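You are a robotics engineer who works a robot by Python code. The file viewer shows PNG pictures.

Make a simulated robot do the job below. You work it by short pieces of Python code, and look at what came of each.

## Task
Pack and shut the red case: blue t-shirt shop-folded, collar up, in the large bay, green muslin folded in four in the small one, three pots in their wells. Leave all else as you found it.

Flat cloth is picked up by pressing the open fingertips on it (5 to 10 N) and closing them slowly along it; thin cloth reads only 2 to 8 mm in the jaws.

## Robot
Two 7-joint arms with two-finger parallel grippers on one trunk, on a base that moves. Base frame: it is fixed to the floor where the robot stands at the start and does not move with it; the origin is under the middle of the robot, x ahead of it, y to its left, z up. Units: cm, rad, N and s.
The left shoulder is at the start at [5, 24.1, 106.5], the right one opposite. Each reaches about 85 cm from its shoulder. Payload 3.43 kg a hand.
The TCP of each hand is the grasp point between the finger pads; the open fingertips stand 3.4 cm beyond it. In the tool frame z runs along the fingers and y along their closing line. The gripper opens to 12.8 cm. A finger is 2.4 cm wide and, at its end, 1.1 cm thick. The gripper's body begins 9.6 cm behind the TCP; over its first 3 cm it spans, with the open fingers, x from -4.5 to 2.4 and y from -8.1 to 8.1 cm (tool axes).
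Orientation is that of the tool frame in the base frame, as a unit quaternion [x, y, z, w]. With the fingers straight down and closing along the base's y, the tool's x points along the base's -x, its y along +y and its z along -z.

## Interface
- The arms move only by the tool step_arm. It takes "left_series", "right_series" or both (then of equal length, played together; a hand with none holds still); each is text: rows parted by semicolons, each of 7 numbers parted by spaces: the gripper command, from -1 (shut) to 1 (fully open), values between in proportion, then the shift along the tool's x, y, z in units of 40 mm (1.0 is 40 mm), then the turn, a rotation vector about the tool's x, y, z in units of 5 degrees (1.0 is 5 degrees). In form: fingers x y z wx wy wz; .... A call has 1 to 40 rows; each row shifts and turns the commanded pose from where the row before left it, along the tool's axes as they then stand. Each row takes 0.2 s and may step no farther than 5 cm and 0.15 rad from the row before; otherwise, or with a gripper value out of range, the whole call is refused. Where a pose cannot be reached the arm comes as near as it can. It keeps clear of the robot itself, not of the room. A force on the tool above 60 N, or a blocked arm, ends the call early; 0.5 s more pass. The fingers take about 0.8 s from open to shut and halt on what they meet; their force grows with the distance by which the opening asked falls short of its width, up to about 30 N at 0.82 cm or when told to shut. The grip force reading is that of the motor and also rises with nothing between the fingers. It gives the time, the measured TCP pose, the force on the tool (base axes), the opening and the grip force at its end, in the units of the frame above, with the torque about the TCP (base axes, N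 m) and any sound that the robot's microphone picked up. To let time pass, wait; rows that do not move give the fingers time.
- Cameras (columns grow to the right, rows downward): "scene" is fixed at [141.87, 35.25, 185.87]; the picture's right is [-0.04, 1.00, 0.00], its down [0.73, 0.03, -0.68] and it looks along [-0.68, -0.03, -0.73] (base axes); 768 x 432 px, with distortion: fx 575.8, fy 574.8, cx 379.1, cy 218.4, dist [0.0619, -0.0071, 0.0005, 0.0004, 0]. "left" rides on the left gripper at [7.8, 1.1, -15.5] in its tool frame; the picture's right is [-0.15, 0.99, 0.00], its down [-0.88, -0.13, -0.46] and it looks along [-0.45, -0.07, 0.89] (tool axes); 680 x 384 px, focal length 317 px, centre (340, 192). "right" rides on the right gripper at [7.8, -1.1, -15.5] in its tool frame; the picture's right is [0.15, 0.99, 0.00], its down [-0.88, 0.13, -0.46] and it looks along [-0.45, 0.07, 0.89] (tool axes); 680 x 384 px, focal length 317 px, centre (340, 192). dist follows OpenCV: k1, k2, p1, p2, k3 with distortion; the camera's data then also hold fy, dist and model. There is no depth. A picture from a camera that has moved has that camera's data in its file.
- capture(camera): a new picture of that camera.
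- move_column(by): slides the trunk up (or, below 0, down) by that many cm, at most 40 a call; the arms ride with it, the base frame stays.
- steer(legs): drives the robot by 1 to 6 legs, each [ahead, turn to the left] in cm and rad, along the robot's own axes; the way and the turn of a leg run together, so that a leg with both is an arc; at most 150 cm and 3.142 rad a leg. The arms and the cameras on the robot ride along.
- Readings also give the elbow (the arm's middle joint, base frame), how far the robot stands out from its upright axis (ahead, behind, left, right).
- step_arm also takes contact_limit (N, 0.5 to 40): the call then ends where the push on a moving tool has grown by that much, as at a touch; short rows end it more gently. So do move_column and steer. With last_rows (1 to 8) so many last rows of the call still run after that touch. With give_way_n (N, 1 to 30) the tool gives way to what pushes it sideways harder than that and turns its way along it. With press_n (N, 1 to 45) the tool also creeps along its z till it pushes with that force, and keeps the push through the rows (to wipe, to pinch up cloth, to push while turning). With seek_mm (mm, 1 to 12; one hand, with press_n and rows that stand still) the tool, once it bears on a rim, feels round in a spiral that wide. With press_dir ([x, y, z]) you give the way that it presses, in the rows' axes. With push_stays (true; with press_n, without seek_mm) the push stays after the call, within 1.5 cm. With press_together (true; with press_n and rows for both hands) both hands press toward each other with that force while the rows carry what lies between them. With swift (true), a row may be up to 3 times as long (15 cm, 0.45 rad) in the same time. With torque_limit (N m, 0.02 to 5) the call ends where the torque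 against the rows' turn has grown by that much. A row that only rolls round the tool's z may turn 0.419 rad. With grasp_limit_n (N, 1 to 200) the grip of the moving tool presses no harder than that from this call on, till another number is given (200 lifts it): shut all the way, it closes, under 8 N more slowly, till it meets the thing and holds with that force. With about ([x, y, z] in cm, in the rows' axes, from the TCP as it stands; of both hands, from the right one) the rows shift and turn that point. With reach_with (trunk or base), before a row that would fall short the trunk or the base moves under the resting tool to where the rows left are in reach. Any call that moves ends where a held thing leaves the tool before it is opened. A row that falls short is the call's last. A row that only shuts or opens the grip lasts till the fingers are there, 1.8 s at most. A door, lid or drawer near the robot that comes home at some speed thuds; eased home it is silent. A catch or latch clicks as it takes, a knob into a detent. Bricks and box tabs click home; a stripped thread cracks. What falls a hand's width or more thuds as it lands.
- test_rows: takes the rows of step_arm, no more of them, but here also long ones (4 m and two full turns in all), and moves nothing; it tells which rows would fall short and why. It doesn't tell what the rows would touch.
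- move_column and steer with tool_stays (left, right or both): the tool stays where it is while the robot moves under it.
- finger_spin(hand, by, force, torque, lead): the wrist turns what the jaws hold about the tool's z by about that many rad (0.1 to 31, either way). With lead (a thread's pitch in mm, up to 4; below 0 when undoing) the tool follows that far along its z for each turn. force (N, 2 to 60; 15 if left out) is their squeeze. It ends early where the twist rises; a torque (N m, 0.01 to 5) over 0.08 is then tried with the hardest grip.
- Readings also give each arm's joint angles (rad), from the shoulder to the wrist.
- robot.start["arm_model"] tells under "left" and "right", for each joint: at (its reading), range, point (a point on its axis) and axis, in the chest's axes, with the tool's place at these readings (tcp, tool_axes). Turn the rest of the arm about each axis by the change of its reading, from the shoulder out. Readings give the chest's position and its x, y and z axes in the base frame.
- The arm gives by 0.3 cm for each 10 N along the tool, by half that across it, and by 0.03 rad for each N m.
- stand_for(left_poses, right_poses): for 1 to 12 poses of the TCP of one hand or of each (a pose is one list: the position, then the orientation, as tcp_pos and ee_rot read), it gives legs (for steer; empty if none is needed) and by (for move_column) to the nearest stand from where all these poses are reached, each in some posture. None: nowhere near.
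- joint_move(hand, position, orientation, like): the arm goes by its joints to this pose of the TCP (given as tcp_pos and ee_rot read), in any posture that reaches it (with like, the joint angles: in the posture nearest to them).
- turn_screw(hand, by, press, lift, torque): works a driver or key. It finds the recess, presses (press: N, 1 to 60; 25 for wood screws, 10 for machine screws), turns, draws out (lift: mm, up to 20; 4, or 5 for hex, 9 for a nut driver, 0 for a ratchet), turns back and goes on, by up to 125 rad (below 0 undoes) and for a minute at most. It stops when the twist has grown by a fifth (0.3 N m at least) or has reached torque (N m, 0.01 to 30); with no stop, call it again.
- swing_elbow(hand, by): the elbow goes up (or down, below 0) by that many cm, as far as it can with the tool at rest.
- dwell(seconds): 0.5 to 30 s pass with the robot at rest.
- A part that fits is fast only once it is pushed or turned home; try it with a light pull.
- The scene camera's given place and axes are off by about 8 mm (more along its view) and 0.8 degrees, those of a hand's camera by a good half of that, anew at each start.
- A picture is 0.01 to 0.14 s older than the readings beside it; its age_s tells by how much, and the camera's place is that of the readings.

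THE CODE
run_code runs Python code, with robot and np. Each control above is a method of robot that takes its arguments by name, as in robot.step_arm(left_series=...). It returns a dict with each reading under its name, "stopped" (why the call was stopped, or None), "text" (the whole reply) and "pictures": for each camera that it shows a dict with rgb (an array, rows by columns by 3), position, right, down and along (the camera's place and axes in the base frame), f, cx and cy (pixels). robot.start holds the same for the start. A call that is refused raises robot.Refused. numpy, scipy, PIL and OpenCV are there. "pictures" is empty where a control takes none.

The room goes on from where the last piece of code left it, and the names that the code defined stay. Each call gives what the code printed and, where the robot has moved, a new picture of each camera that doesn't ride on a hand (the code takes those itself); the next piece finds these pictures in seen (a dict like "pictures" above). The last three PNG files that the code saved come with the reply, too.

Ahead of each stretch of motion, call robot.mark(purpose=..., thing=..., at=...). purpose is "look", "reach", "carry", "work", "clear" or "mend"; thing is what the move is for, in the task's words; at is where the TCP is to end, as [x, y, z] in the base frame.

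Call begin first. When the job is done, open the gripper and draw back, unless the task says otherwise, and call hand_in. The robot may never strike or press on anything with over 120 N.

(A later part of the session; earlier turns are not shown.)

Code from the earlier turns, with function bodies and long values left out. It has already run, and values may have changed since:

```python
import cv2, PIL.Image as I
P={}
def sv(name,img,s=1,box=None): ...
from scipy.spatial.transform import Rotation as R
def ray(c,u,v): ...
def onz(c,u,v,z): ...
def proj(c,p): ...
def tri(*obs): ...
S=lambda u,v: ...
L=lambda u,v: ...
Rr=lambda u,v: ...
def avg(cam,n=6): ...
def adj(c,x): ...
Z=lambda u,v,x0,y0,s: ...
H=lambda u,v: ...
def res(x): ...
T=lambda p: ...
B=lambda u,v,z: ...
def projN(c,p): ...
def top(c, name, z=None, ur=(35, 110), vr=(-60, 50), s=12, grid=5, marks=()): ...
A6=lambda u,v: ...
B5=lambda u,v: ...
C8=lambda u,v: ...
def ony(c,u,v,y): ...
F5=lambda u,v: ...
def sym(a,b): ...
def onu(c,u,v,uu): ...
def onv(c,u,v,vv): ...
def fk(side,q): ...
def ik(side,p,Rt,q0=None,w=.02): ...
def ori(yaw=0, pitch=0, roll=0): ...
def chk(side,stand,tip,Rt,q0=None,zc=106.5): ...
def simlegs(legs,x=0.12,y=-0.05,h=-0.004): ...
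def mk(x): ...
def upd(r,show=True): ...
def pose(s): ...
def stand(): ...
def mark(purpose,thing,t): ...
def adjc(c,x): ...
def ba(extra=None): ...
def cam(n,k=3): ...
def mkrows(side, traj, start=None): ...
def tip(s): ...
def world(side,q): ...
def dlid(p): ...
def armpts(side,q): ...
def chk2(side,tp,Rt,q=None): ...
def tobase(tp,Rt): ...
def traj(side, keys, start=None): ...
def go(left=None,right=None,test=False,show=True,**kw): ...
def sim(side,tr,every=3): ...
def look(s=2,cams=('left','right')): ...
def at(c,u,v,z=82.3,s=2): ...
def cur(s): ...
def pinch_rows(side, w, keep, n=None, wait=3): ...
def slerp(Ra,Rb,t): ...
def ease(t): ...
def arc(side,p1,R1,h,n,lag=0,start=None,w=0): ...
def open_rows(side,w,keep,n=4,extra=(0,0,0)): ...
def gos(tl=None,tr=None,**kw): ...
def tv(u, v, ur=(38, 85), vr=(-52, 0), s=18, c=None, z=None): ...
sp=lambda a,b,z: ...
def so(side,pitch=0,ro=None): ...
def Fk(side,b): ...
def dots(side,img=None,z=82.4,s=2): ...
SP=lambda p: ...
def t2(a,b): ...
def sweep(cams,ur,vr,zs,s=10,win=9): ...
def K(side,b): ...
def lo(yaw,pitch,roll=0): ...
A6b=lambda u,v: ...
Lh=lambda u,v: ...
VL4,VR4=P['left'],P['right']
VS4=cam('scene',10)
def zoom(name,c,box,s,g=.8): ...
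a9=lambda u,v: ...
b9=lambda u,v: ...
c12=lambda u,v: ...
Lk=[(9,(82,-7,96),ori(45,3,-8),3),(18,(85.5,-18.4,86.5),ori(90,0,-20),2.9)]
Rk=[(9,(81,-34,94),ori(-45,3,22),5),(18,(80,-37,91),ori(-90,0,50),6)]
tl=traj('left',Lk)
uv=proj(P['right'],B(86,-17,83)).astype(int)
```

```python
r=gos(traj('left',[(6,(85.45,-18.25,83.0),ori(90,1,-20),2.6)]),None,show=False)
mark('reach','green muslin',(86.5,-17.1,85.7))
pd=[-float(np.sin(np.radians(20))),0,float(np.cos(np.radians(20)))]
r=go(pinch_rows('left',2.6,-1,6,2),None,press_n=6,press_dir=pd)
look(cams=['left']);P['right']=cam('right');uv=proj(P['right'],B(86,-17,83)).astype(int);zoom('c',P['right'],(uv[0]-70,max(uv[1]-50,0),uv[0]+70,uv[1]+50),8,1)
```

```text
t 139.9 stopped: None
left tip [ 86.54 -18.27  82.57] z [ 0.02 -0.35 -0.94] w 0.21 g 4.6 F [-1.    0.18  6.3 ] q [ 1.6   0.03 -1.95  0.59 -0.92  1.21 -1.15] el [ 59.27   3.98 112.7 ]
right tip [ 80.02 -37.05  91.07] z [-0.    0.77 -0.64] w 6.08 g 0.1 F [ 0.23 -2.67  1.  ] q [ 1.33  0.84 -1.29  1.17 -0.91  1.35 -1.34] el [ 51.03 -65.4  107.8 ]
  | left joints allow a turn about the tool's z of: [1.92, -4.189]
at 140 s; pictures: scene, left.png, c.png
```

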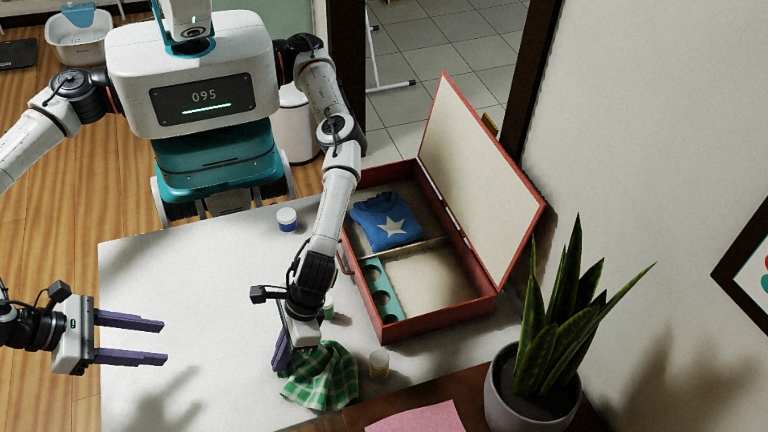

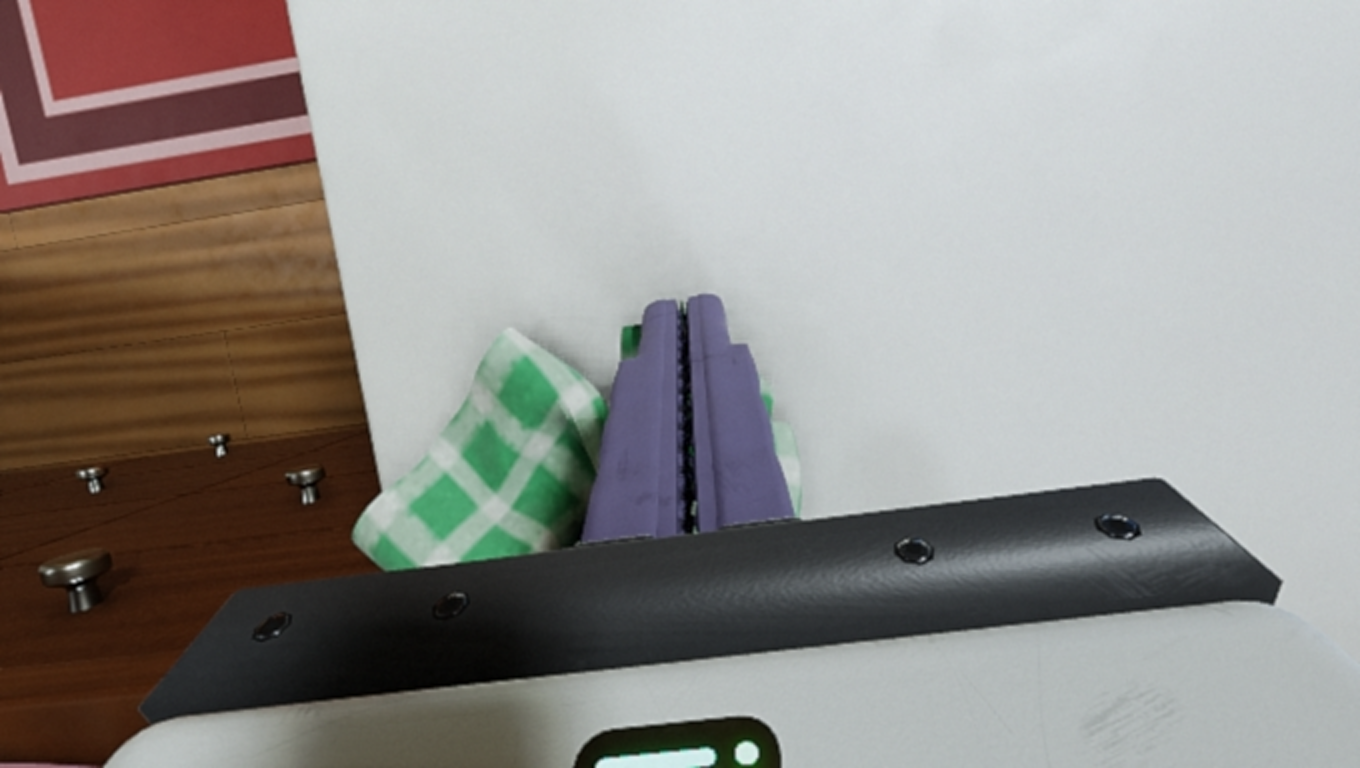

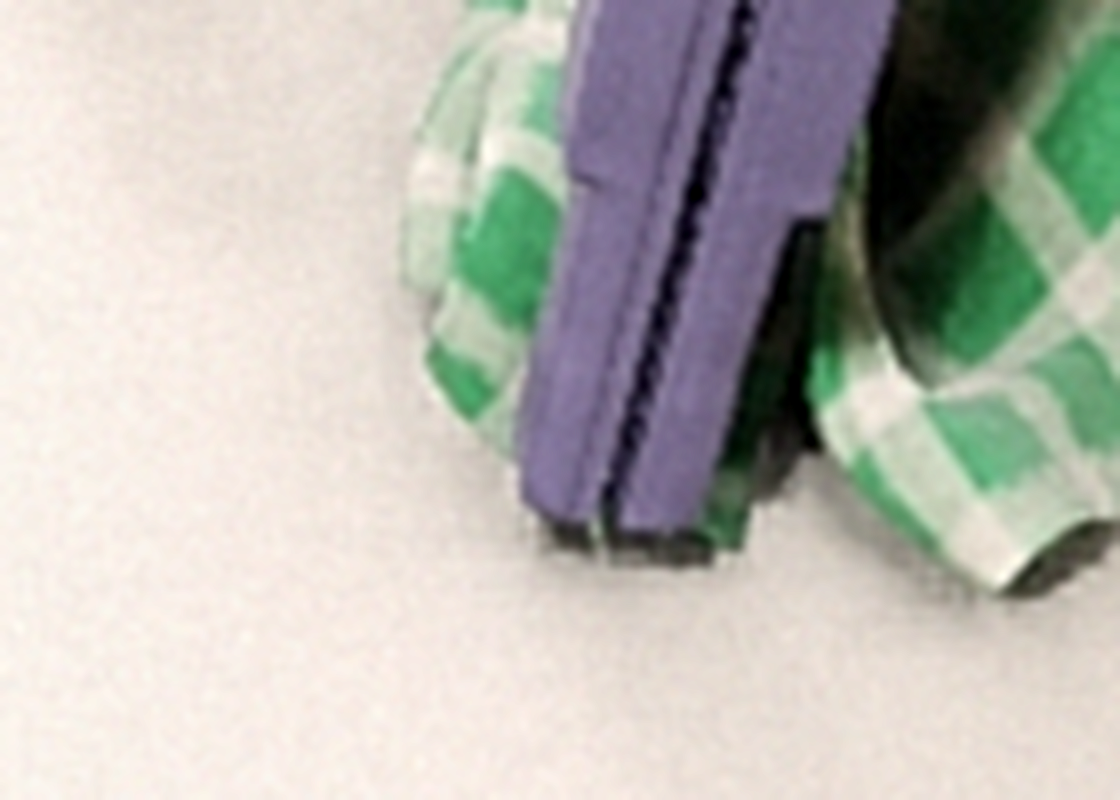

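```python
mark('work','green muslin',(65,-17.6,126.4))
Lk=[(6,(85,-19,90),ori(90,0,-24),0),(16,(77,-20,107),ori(90,0,-38),0),(28,(65,-20,124),ori(90,0,-48),0)]
Rk=[(12,(72,-40,96),ori(-90,0,65),5),(24,(65,-38,100),ori(-90,0,80),4),(28,(65,-38,100),ori(-90,0,80),4)]
tl=traj('left',Lk);print(sim('left',tl,9))
r=gos(tl,traj('right',Rk))
robot.dwell(seconds=1.0)
for c in('left','right','scene'): P[c]=cam(c,1)
sv('left',P['left'],2);sv('right',P['right'],2);zoom('c',P['scene'],(110,40,330,310),4,.8)
```

```text
left 0 [ 86.48 -18.31  82.93] [ 1.6   0.02 -1.95  0.58 -0.91  1.22 -1.15] 0.0 [ 59.07   3.84 112.77] [27.63 39.63]
left 9 [ 82.5  -19.51  96.53] [ 1.84  0.23 -1.85  0.95 -0.82  1.25 -0.99] 0.0 [ 57.56  10.43 119.98] [22.91 39.33]
left 18 [ 73.63 -20.   112.27] [ 2.07  0.5  -1.7   1.34 -0.68  1.24 -0.77] 0.0 [ 52.58  18.17 125.65] [18.71 39.46]
left 27 [ 65. -20. 124.] [ 2.26  0.62 -1.59  1.49 -0.55  1.27 -0.58] 0.0 [ 48.07  21.31 129.17] [18.94 43.15]
[18.6  38.64]
t 145.9 stopped: None
left tip [ 65.12 -20.17 123.63] z [-0.01 -0.74 -0.68] w 0.21 g 5.4 F [ 2.04 -0.81 -4.  ] q [ 2.26  0.62 -1.59  1.49 -0.56  1.28 -0.58] el [ 48.34  21.12 129.2 ]
right tip [ 65.02 -37.91  99.87] z [ 0.    0.98 -0.17] w 3.87 g 0.0 F [ 0.39 -1.99  1.1 ] q [ 0.93  1.36 -1.09  1.75 -0.29  1.17 -1.63] el [ 36.62 -73.77 108.4 ]
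  | left joints allow a turn about the tool's z of: [2.618, -4.189]
  | right joints allow a turn about the tool's z of: [4.712, -1.396]
at 148 s; pictures: scene, left.png, right.png, c.png
```

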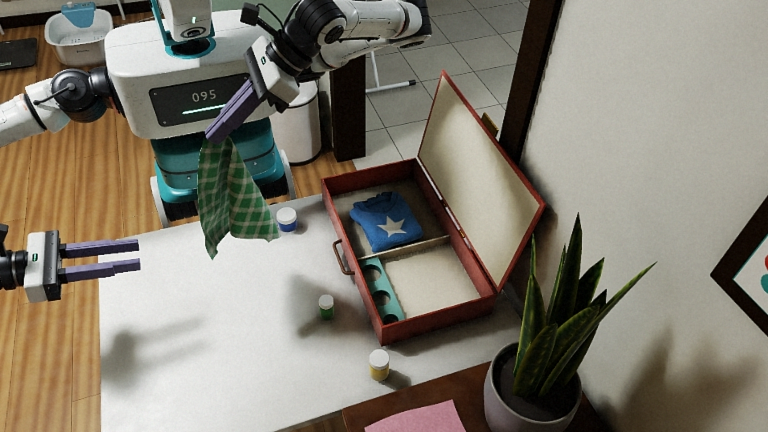

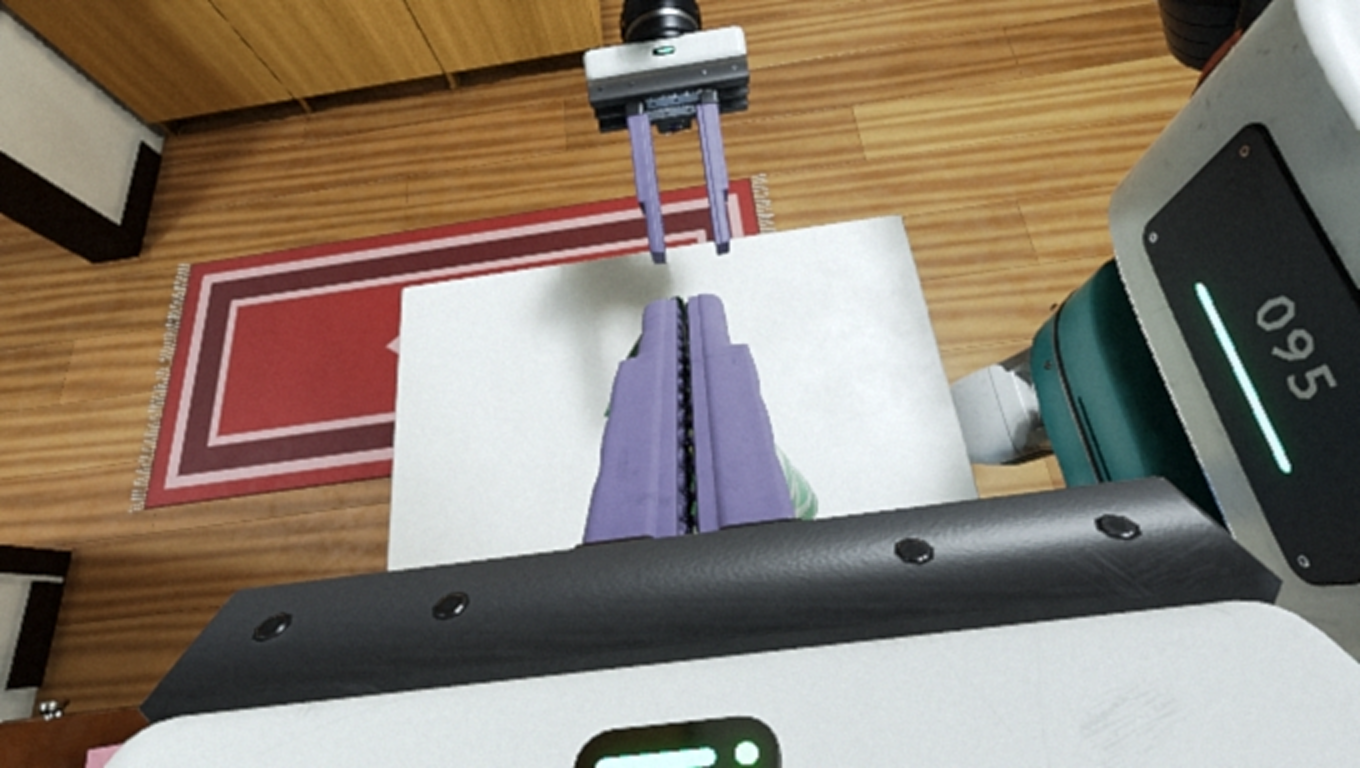

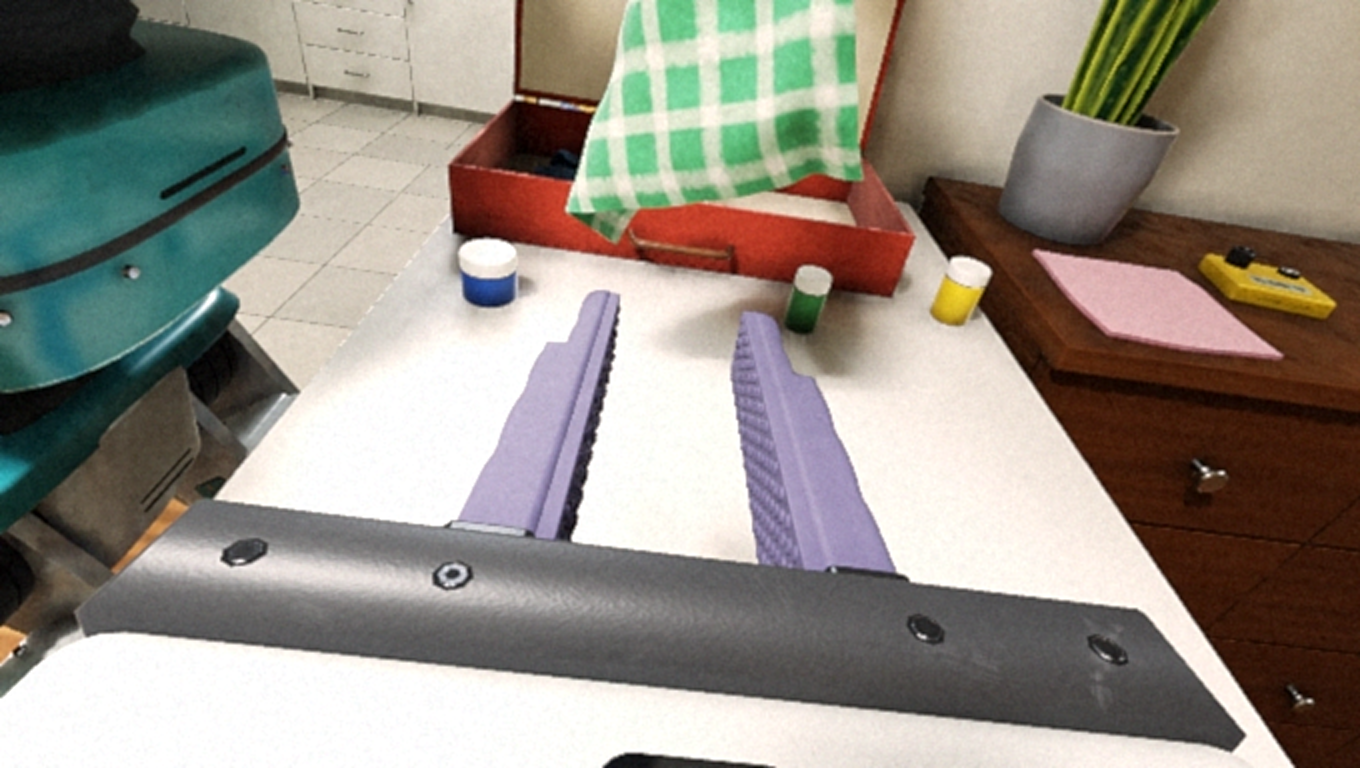

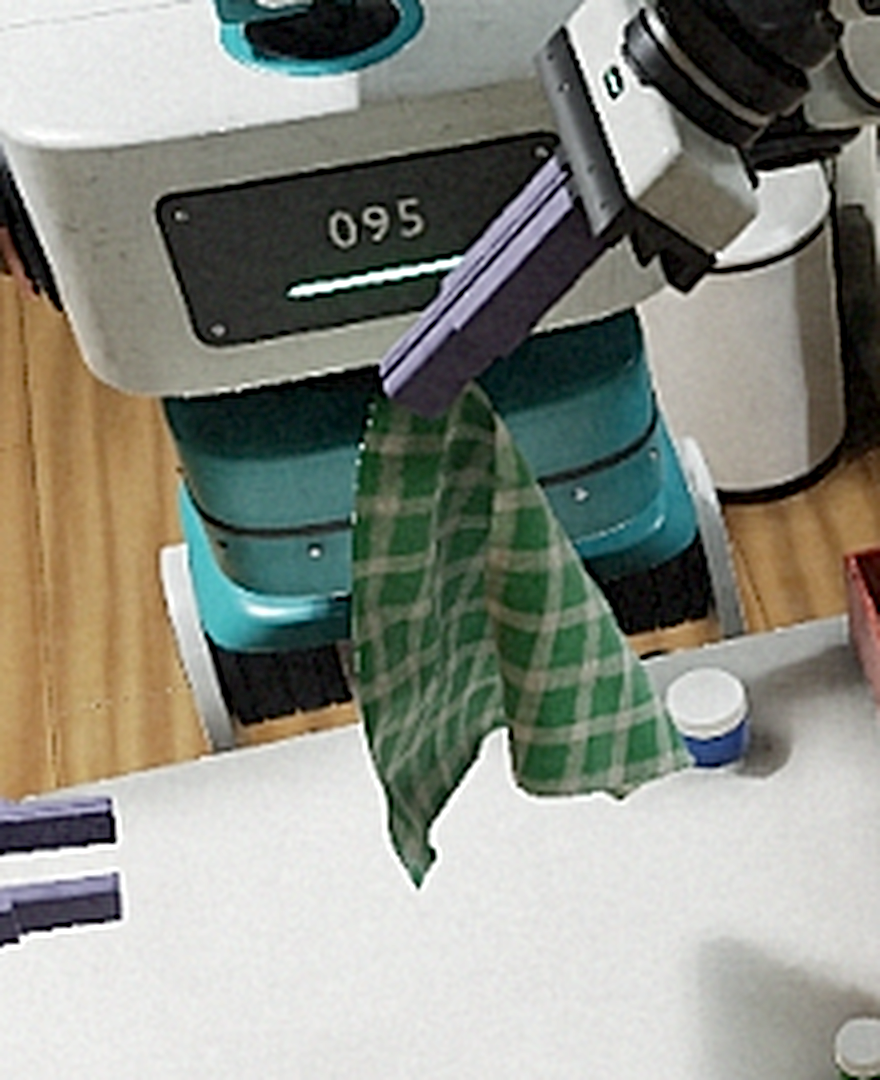

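```python
for i in range(2):
    for c in('right','scene'): P[c]=cam(c,1)
    if i==0: p0=[P['right']['rgb'].astype(float),P['scene']['rgb'].astype(float)]
print(np.abs(p0[0]-P['right']['rgb'])[0:130,280:440].mean(),np.abs(p0[0]-P['right']['rgb'])[150:250,180:340].mean())
for c in('right','scene'): P[c]=cam(c,5)
zoom('a',P['right'],(270,0,450,135),7,1);zoom('b',P['scene'],(185,130,290,270),9,.65)
```

```text
3.9478365384615386 3.495458333333333
at 149 s; pictures: a.png, b.png
```

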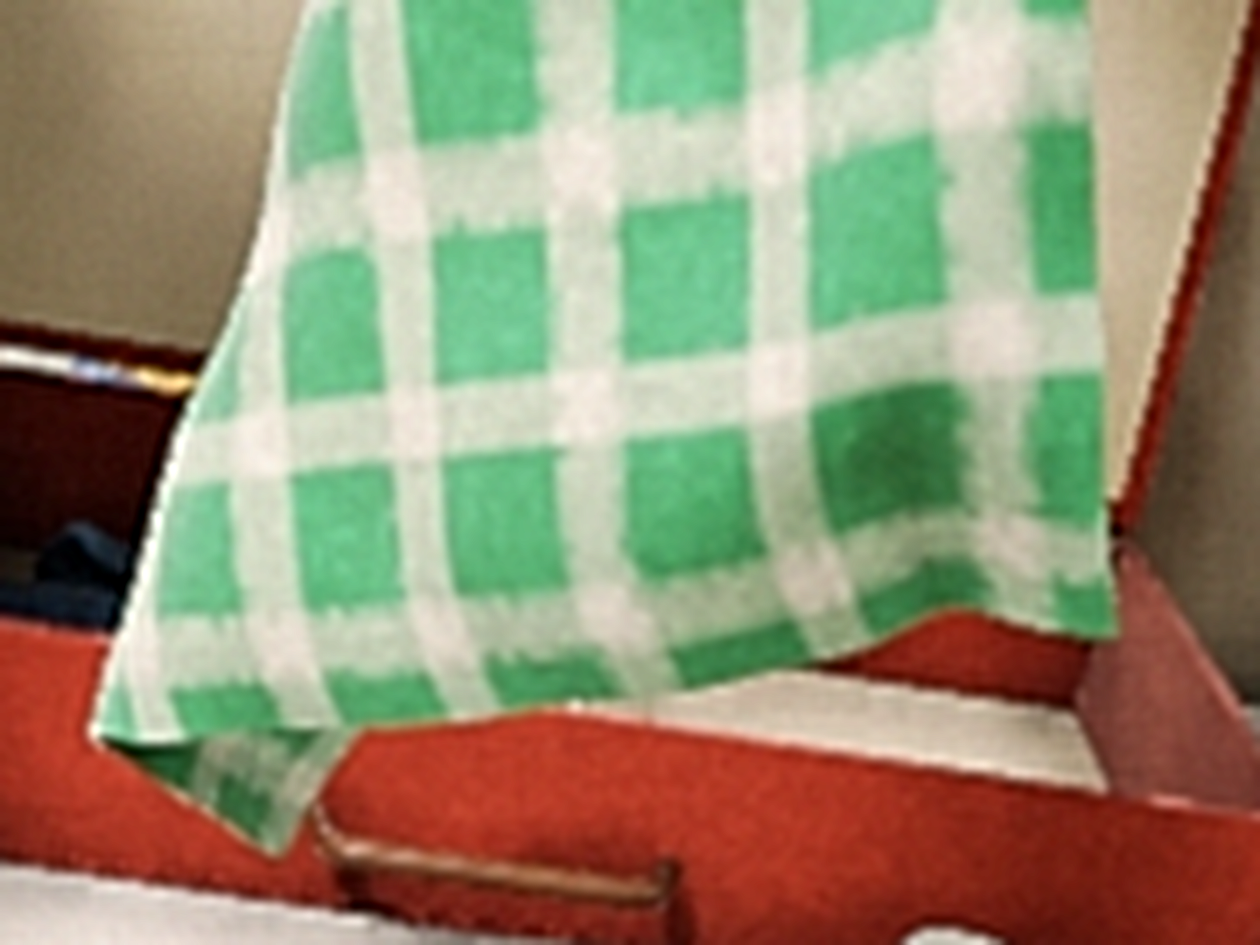

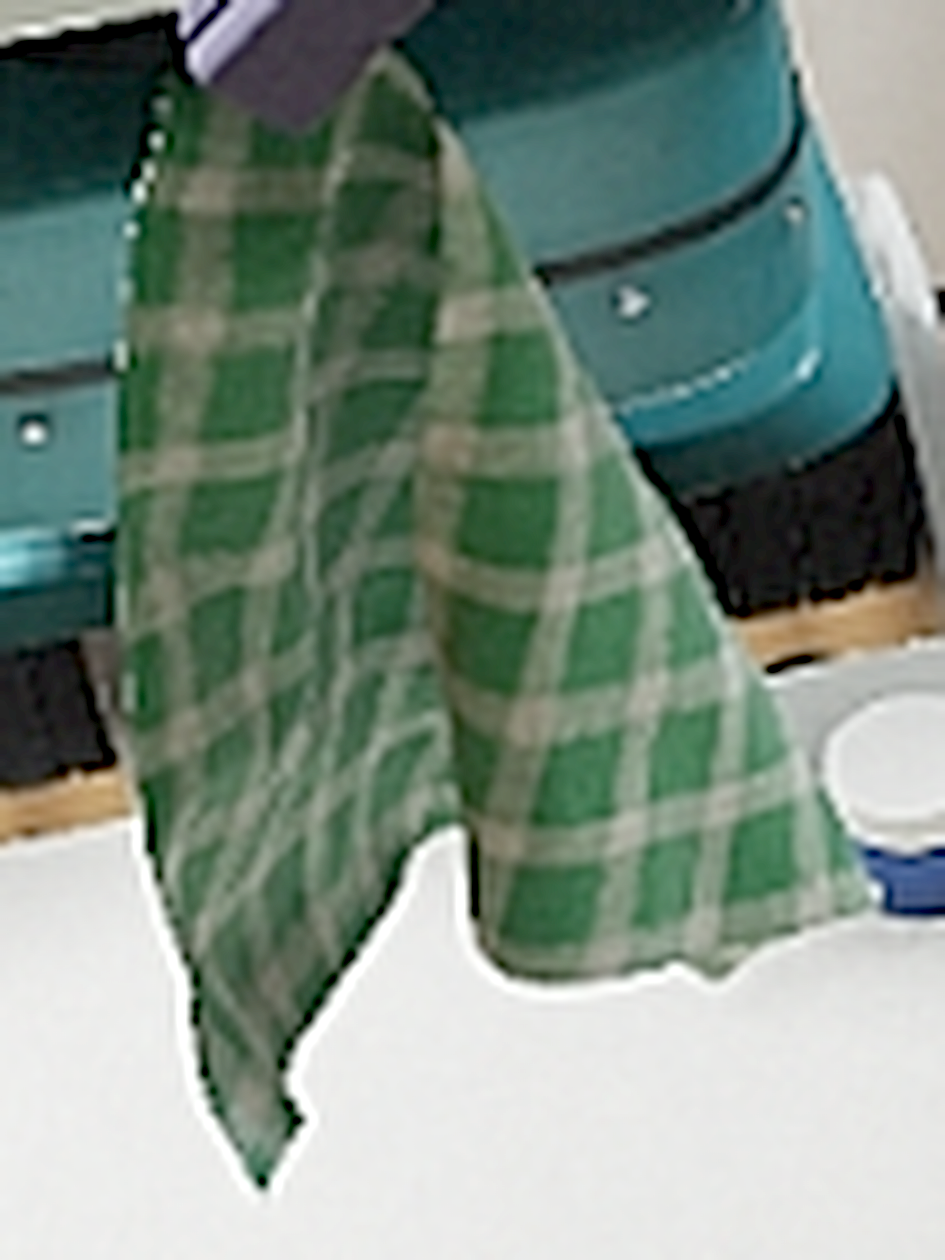

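```python
a7=lambda u,v:(P['right'],*Z(u,v,270,0,7));s9=lambda u,v:(P['scene'],*Z(u,v,185,130,9))
for n,a,b in [('K2',(1116,638),(263,1192)),('hem bump',(960,608),(303,1118)),('hem2',(840,655),(285,1060)),('K3',(275,857),(718,982)),('fold',(92,742),(455,822)),('edge1',(1103,335),(200,1060)),('edge2',(1090,65),(180,960))]:
    p,e=tri(a7(*a),s9(*b));print(n,T(p),e)
# silhouette match for the side edge: best scene pixel for each right-camera pixel
sil=np.array([(263,1192),(228,1130),(200,1060),(185,960),(160,900),(140,810),(125,700),(115,560),(120,400),(135,200)],float)
sil=np.concatenate([np.linspace(sil[i],sil[i+1],20) for i in range(len(sil)-1)])
for a in[(1112,550),(1106,440),(1103,335),(1096,200),(1090,65)]:
    o_=[tri(a7(*a),s9(*b)) for b in sil];k=np.argmin([x[1][0] for x in o_]);print(a,sil[k],T(o_[k][0]),o_[k][1])
hem=np.array([(263,1192),(303,1118),(285,1075),(310,1000),(370,915),(420,835),(455,822)],float);hem=np.concatenate([np.linspace(hem[i],hem[i+1],20) for i in range(len(hem)-1)])
for a in[(1040,625),(960,608),(840,655),(650,697),(470,722),(300,730)]:
    o_=[tri(a7(*a),s9(*b)) for b in hem];k=np.argmin([x[1][0] for x in o_]);print('hem',a,hem[k],T(o_[k][0]),o_[k][1])
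```

```text
K2 [ 73.26 -24.85 102.03] [0.17, 0.17]
hem bump [ 71.28 -23.79 101.75] [0.13, 0.13]
hem2 [ 69.45 -24.03 101.13] [0.46, 0.46]
K3 [ 61.34 -14.41  91.78] [0.04, 0.04]
fold [ 58.3  -19.4   95.85] [0.12, 0.12]
edge1 [ 72.08 -25.18 105.62] [0.22, 0.22]
edge2 [ 71.3  -24.96 108.25] [0.57, 0.57]
(1112, 550) [ 242.74 1156.11] [ 72.93 -24.96 103.11] [0.01, 0.01]
(1106, 440) [ 213.26 1093.16] [ 72.34 -25.19 104.53] [0.0, 0.0]
(1103, 335) [ 196.84 1038.95] [ 71.91 -25.21 105.76] [0.01, 0.01]
(1096, 200) [186.58 970.53] [ 71.39 -25.05 107.22] [0.02, 0.02]
(1090, 65) [161.32 903.16] [ 70.82 -25.17 108.65] [0.0, 0.0]
hem (1040, 625) [ 273.53 1172.53] [ 72.4  -24.52 101.81] [0.01, 0.01]
hem (960, 608) [ 296.68 1129.68] [ 71.35 -23.92 101.7 ] [0.01, 0.01]
hem (840, 655) [ 297.32 1104.42] [ 69.83 -23.85 100.74] [0.01, 0.01]
hem (650, 697) [ 294.21 1047.37] [ 67.24 -23.73  99.64] [0.0, 0.0]
hem (470, 722) [319.47 986.58] [ 64.67 -23.    98.54] [0.01, 0.01]
hem (300, 730) [366.84 919.47] [ 62.04 -21.74  97.49] [0.01, 0.01]
at 149 s; pictures: none, as the robot has not moved
```

```python
Rz=lambda a:R.from_euler('z',a,degrees=True).as_matrix()
pL,RL=cur('left');K2=np.array([73.26,-24.85,102.03]);pL1=np.array([60,-17,119.5]);K2n=pL1+Rz(-50)@(K2-pL);print(K2n)
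RG=Rz(28)@ori(-90,0,85)
Lk=[(16,pL1,Rz(-50)@RL,0)];Rk=[(16,K2n-7.5*RG[:,2]+[0,0,.8],RG,3.6)]
tl=traj('left',Lk);print(sim('left',tl,15));sim('right',traj('right',Rk),15)
mark('reach','green muslin',tuple(K2n-2*RG[:,2]))
r=gos(tl,traj('right',Rk))
robot.dwell(seconds=1.0)
for c in('right','scene'): P[c]=cam(c,3)
sv('right',P['right'],2);zoom('b',P['scene'],(150,120,310,280),7,.7)
```

```text
[ 61.64 -26.24  97.9 ]
left 0 [ 65.07 -20.13 123.59] [ 2.25  0.61 -1.59  1.48 -0.55  1.28 -0.6 ] 0.0 [ 48.37  21.01 129.14] [19.1  43.21]
left 15 [ 60.  -17.  119.5] [ 2.    0.35 -1.46  1.08 -0.42  1.91 -1.31] 0.0 [ 54.81  13.67 125.24] [22.1  39.84]
[18.87 39.84]
right 0 [ 65.02 -37.86  99.86] [ 0.93  1.36 -1.09  1.74 -0.29  1.18 -1.63] 0.0 [ 36.71 -73.59 108.45] [76.17 66.62]
right 15 [ 65.15 -32.84  99.35] [ 1.1   0.86 -1.15  1.27 -0.39  1.69 -1.62] 0.0 [ 49.16 -65.63 103.47] [76.17 58.36]
t 152.8 stopped: None
left tip [ 59.98 -17.01 119.51] z [-0.57 -0.47 -0.67] w 0.21 g 5.3 F [ 1.97 -0.46 -2.  ] q [ 2.    0.36 -1.45  1.1  -0.42  1.9  -1.3 ] el [ 54.96  13.97 125.  ]
right tip [ 65.17 -32.87  99.37] z [-0.47  0.88 -0.09] w 3.59 g 0.0 F [-0.77 -3.03  1.9 ] q [ 1.13  0.86 -1.19  1.27 -0.38  1.68 -1.63] el [ 49.36 -65.82 103.8 ]
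  | left joints allow a turn about the tool's z of: [1.745, -4.887]
  | right joints allow a turn about the tool's z of: [5.236, -1.745]
at 155 s; pictures: scene, right.png, b.png
```

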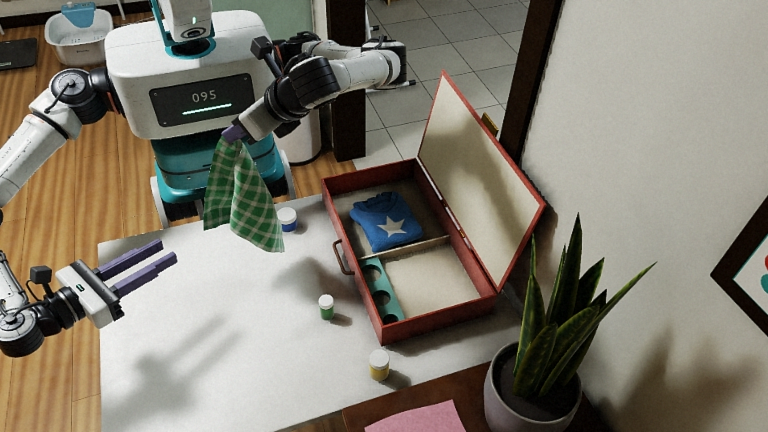

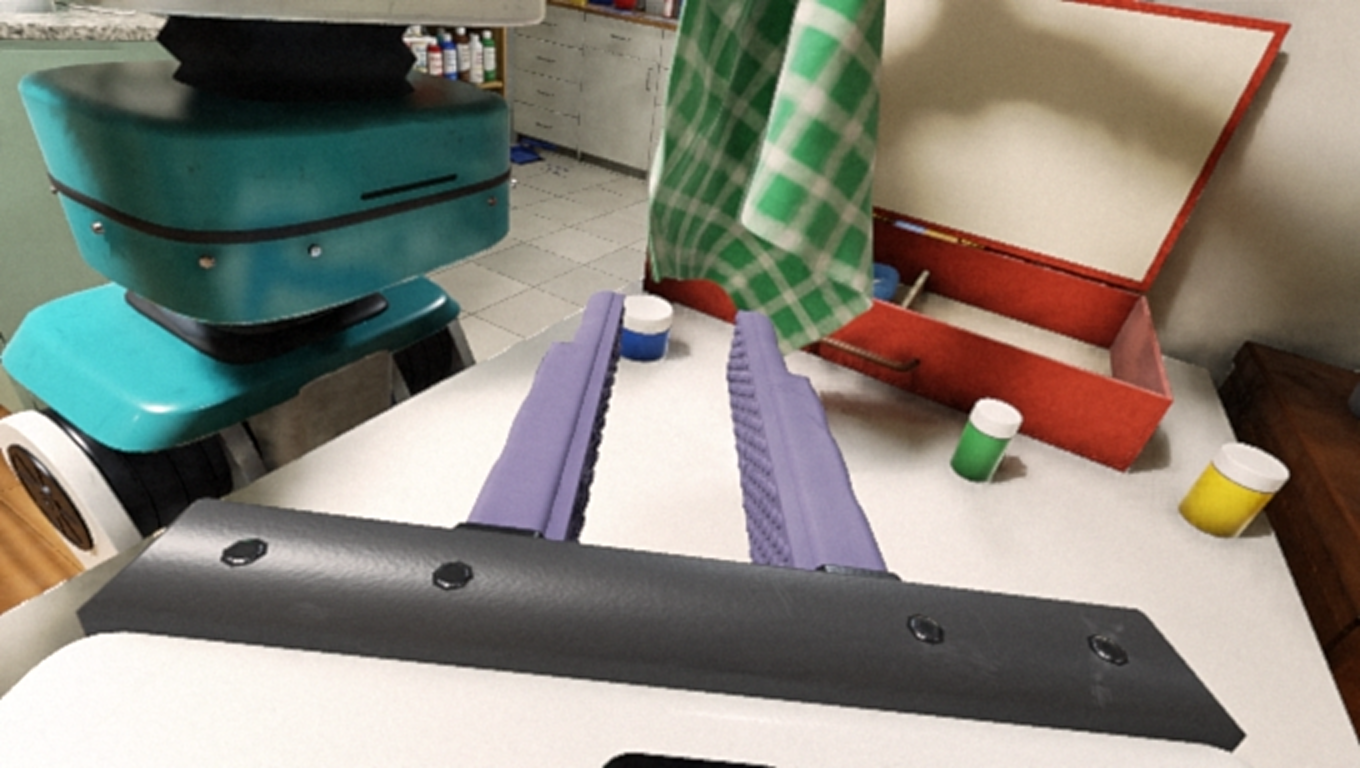

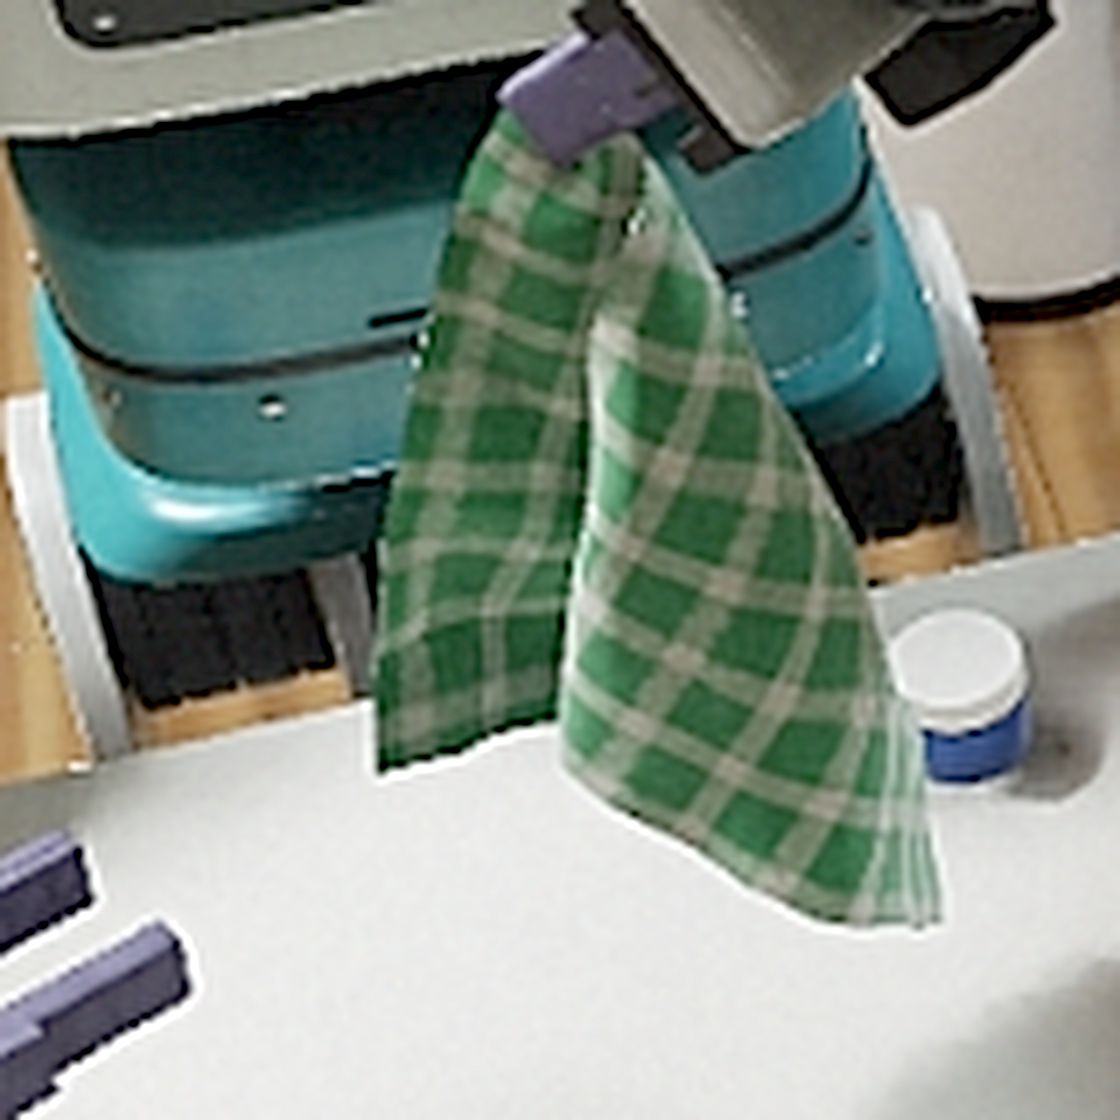

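```python
print((proj(P['right'],B(*K2n))+.5)*2,(proj(P['scene'],B(*K2n))+.5-[150,120])*7)
zoom('a',P['right'],(290,40,450,190),7,.8)
sc=(P['scene'],*Z(380,772,150,120,7))
for a in[(655,281),(662,282),(650,260),(685,279)]:
    p,e=tri(sc,(P['right'],*H(*a)));print(a,T(p),e)
```

```text
[675.69 287.69] [365.9  803.02]
(655, 281) [ 60.3  -25.71  97.58] [0.01, 0.01]
(662, 282) [ 60.58 -25.7   97.72] [0.11, 0.11]
(650, 260) [ 60.25 -25.73  98.2 ] [0.45, 0.45]
(685, 279) [ 61.53 -25.64  98.39] [0.34, 0.34]
at 155 s; pictures: a.png
```

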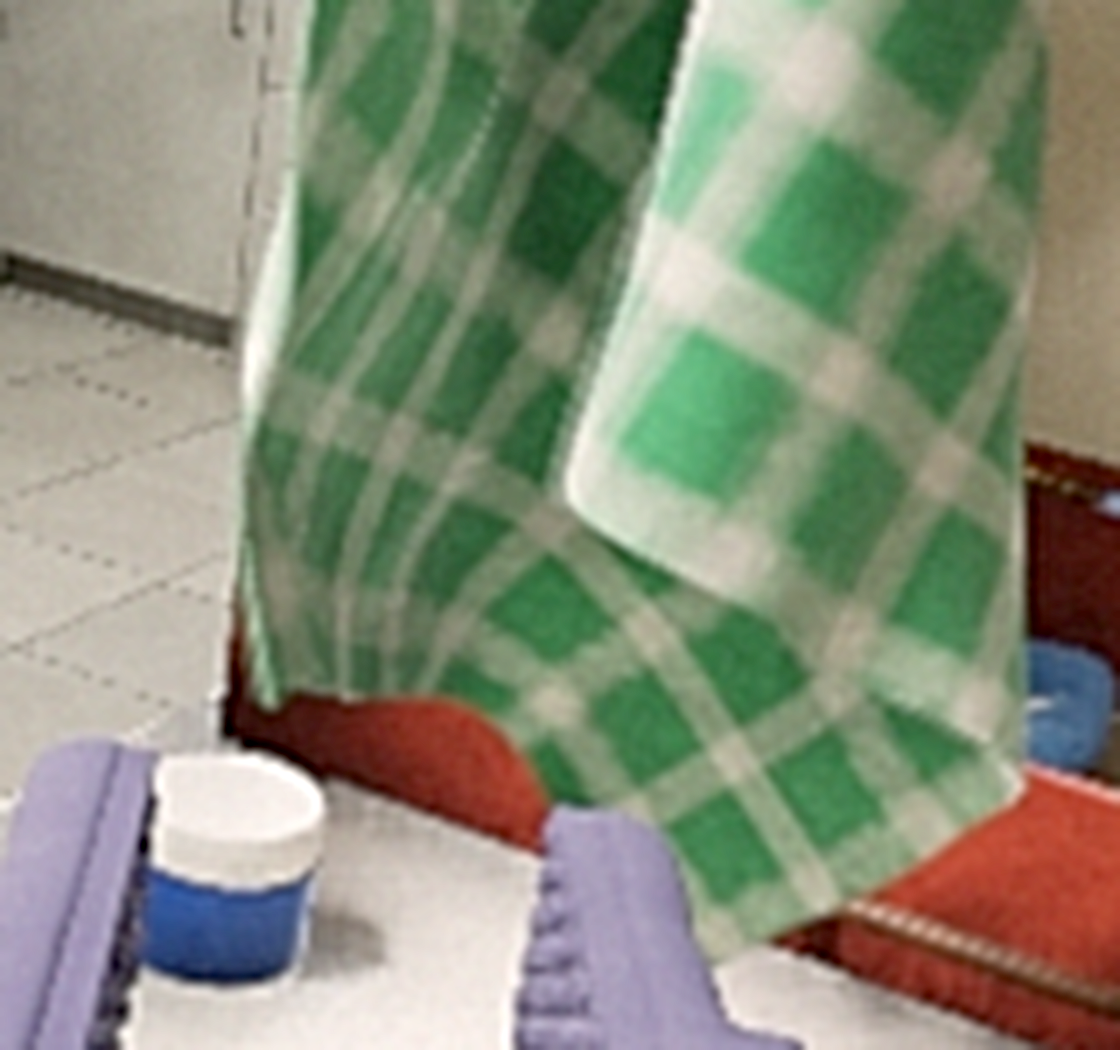

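```python
K2=np.array([60.4,-25.7,97.6]);g=K2+2.0*RG[:,2];g[2]=98.3;g+=.15*RG[:,1]
mark('reach','green muslin',tuple(g-3.4*RG[:,2]))
Rk=[(4,g-4.5*RG[:,2]+[0,0,.1],RG,3.2),(10,g,RG,2.8),(11,g,RG,2.8),(15,g,RG,0),(17,g,RG,0)]
r=gos(None,traj('right',Rk))
for c in('right','scene'): P[c]=cam(c,3)
sv('right',P['right'],2);zoom('b',P['scene'],(150,120,310,280),7,.7)
```

```text
t 163.8 stopped: None
left tip [ 60.   -17.01 119.51] z [-0.56 -0.48 -0.67] w 0.21 g 5.9 F [ 2.01 -0.37 -2.2 ] q [ 2.    0.36 -1.45  1.1  -0.42  1.9  -1.29] el [ 54.96  13.97 125.  ]
right tip [ 59.54 -23.85  98.33] z [-0.47  0.88 -0.08] w 0.18 g 20.0 F [ 2.12 -3.86  2.8 ] q [ 1.05  0.87 -1.22  1.63 -0.41  1.33 -1.59] el [ 48.43 -65.98 102.3 ]
  | right joints allow a turn about the tool's z of: [5.236, -1.92]
at 164 s; pictures: scene, right.png, b.png
```

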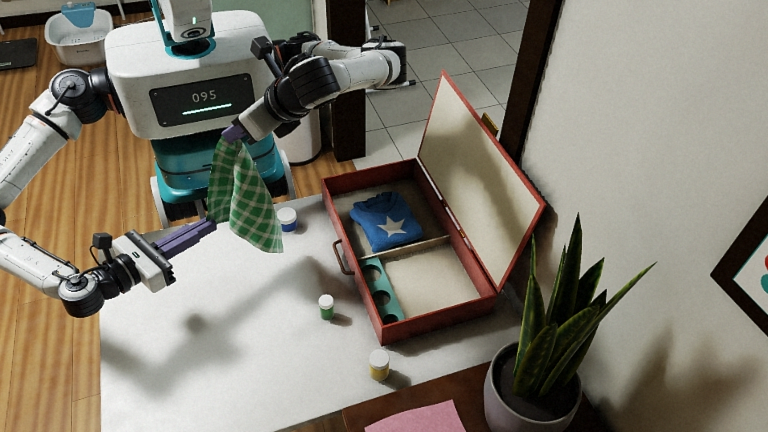

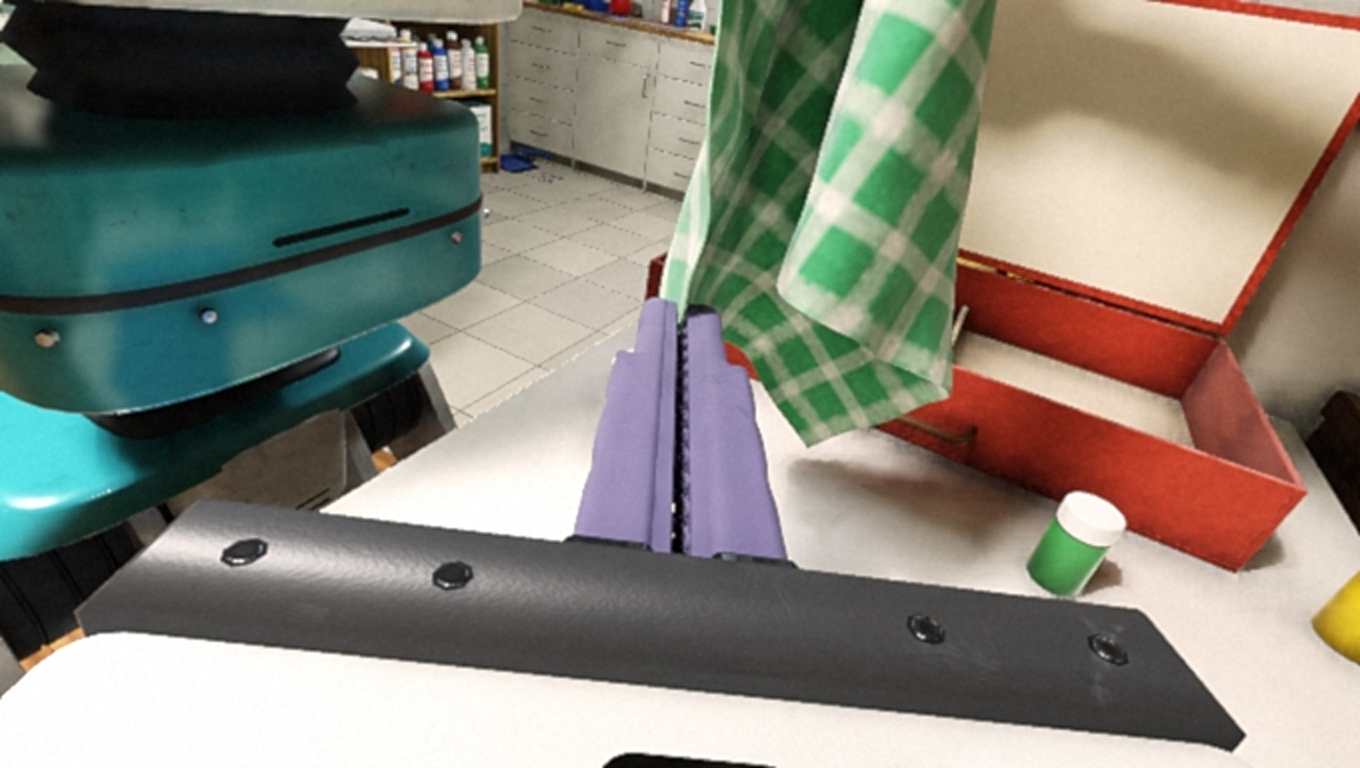

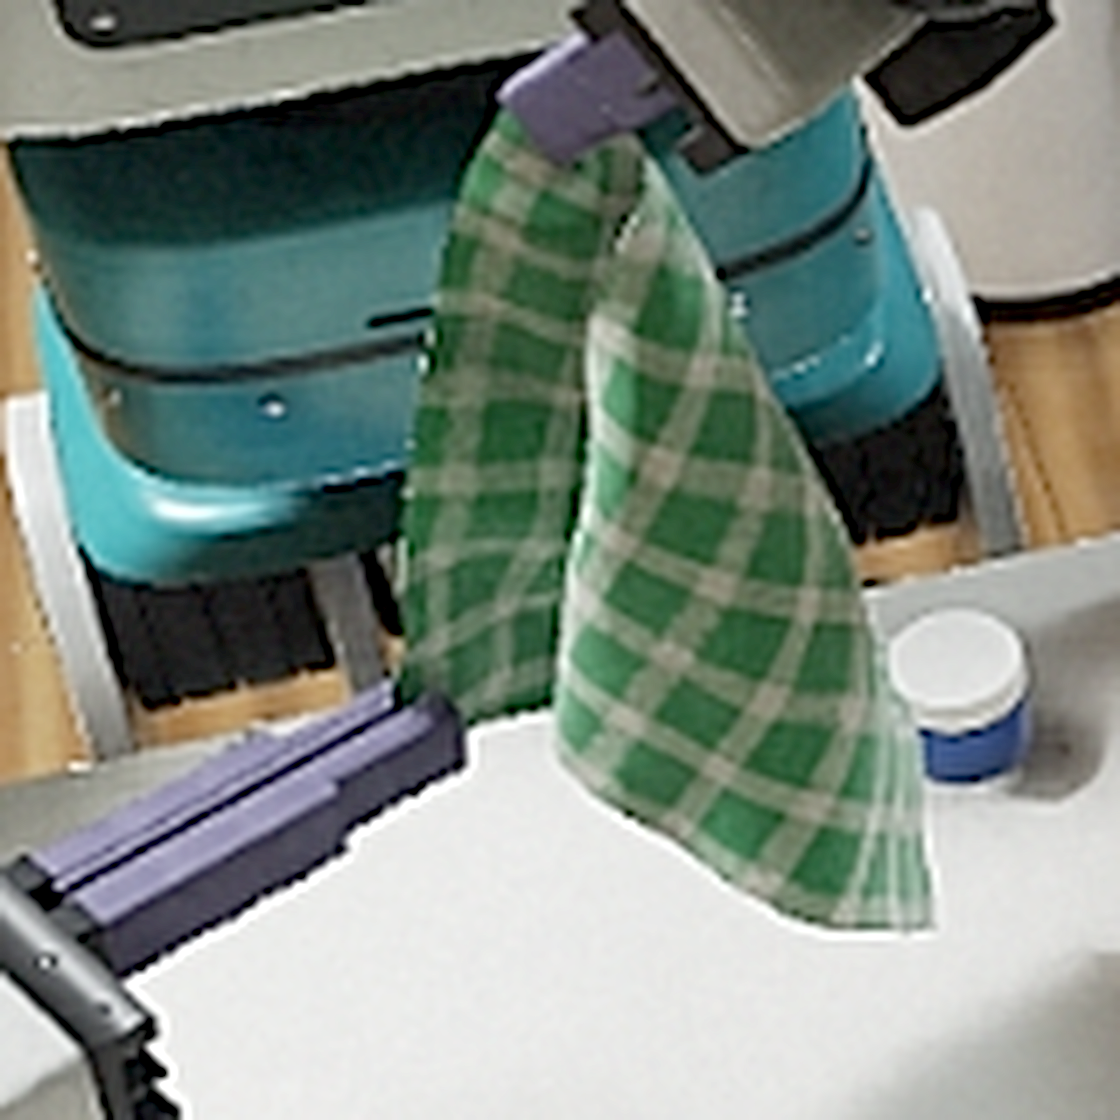

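```python
pL,RL=cur('left');pR,RR=cur('right');d0=pR-pL;pL1=np.array([58,-13.5,112.5]);d1=np.array([0,-22.0,0])
RL1=ori(90,0,-50);RR1=ori(-90,0,32);n=24;tl=[];tr_=[]
ax=np.cross(d0,d1);ang=np.arccos(d0@d1/np.linalg.norm(d0)/np.linalg.norm(d1));ax/=np.linalg.norm(ax)
for i in range(1,n+1):
    t=ease(i/n);p=pL+(pL1-pL)*np.array([t,t,t**1.6]);L_=np.linalg.norm(d0)*(1-t)+22*t-.9*np.sin(np.pi*t)
    tl.append((p,slerp(RL,RL1,t),0));tr_.append((p+R.from_rotvec(ax*ang*t).apply(d0)/np.linalg.norm(d0)*L_,slerp(RR,RR1,t),0))
print(sim('left',tl,8))
mark('work','green muslin',(58,-37.3,115.4))
r=gos(tl,tr_)
robot.dwell(seconds=0.8)
for c in('left','right','scene'): P[c]=cam(c,2)
sv('left',P['left'],2);sv('right',P['right'],2);zoom('b',P['scene'],(90,110,310,300),5,.7)
```

```text
left 0 [ 59.96 -16.94 119.49] [ 2.    0.37 -1.45  1.11 -0.42  1.89 -1.29] 0.0 [ 54.62  14.32 125.04] [21.45 39.64]
left 8 [ 59.32 -15.82 118.26] [ 2.02  0.62 -1.47  1.44 -0.44  1.61 -1.08] 0.0 [ 51.38  21.24 124.12] [15.4  37.77]
left 16 [ 58.48 -14.34 114.99] [ 2.07  0.91 -1.53  1.84 -0.54  1.27 -0.79] 0.0 [ 45.49  28.16 122.26] [ 9.73 32.77]
left 23 [ 58.  -13.5 112.5] [ 2.11  1.07 -1.59  2.06 -0.66  1.09 -0.59] 0.0 [ 41.81  30.93 120.99] [ 7.89 30.06]
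[ 7.89 30.06]
t 169.1 stopped: None
left tip [ 58.1  -13.5  112.46] z [-0.   -0.77 -0.64] w 0.21 g 5.1 F [ 1.56 -2.56 -1.4 ] q [ 2.12  1.07 -1.6   2.06 -0.65  1.09 -0.6 ] el [ 41.89  30.9  121.  ]
right tip [ 58.1  -35.47 112.53] z [-0.    0.53 -0.85] w 0.18 g 20.1 F [-2.41 -1.73 -0.1 ] q [ 1.87  1.08 -1.11  1.95 -0.85  1.66 -0.41] el [ 44.75 -70.1  117.9 ]
  | left joints allow a turn about the tool's z of: [2.618, -4.189]
  | right joints allow a turn about the tool's z of: [3.665, -2.793]
at 170 s; pictures: scene, left.png, right.png, b.png
```

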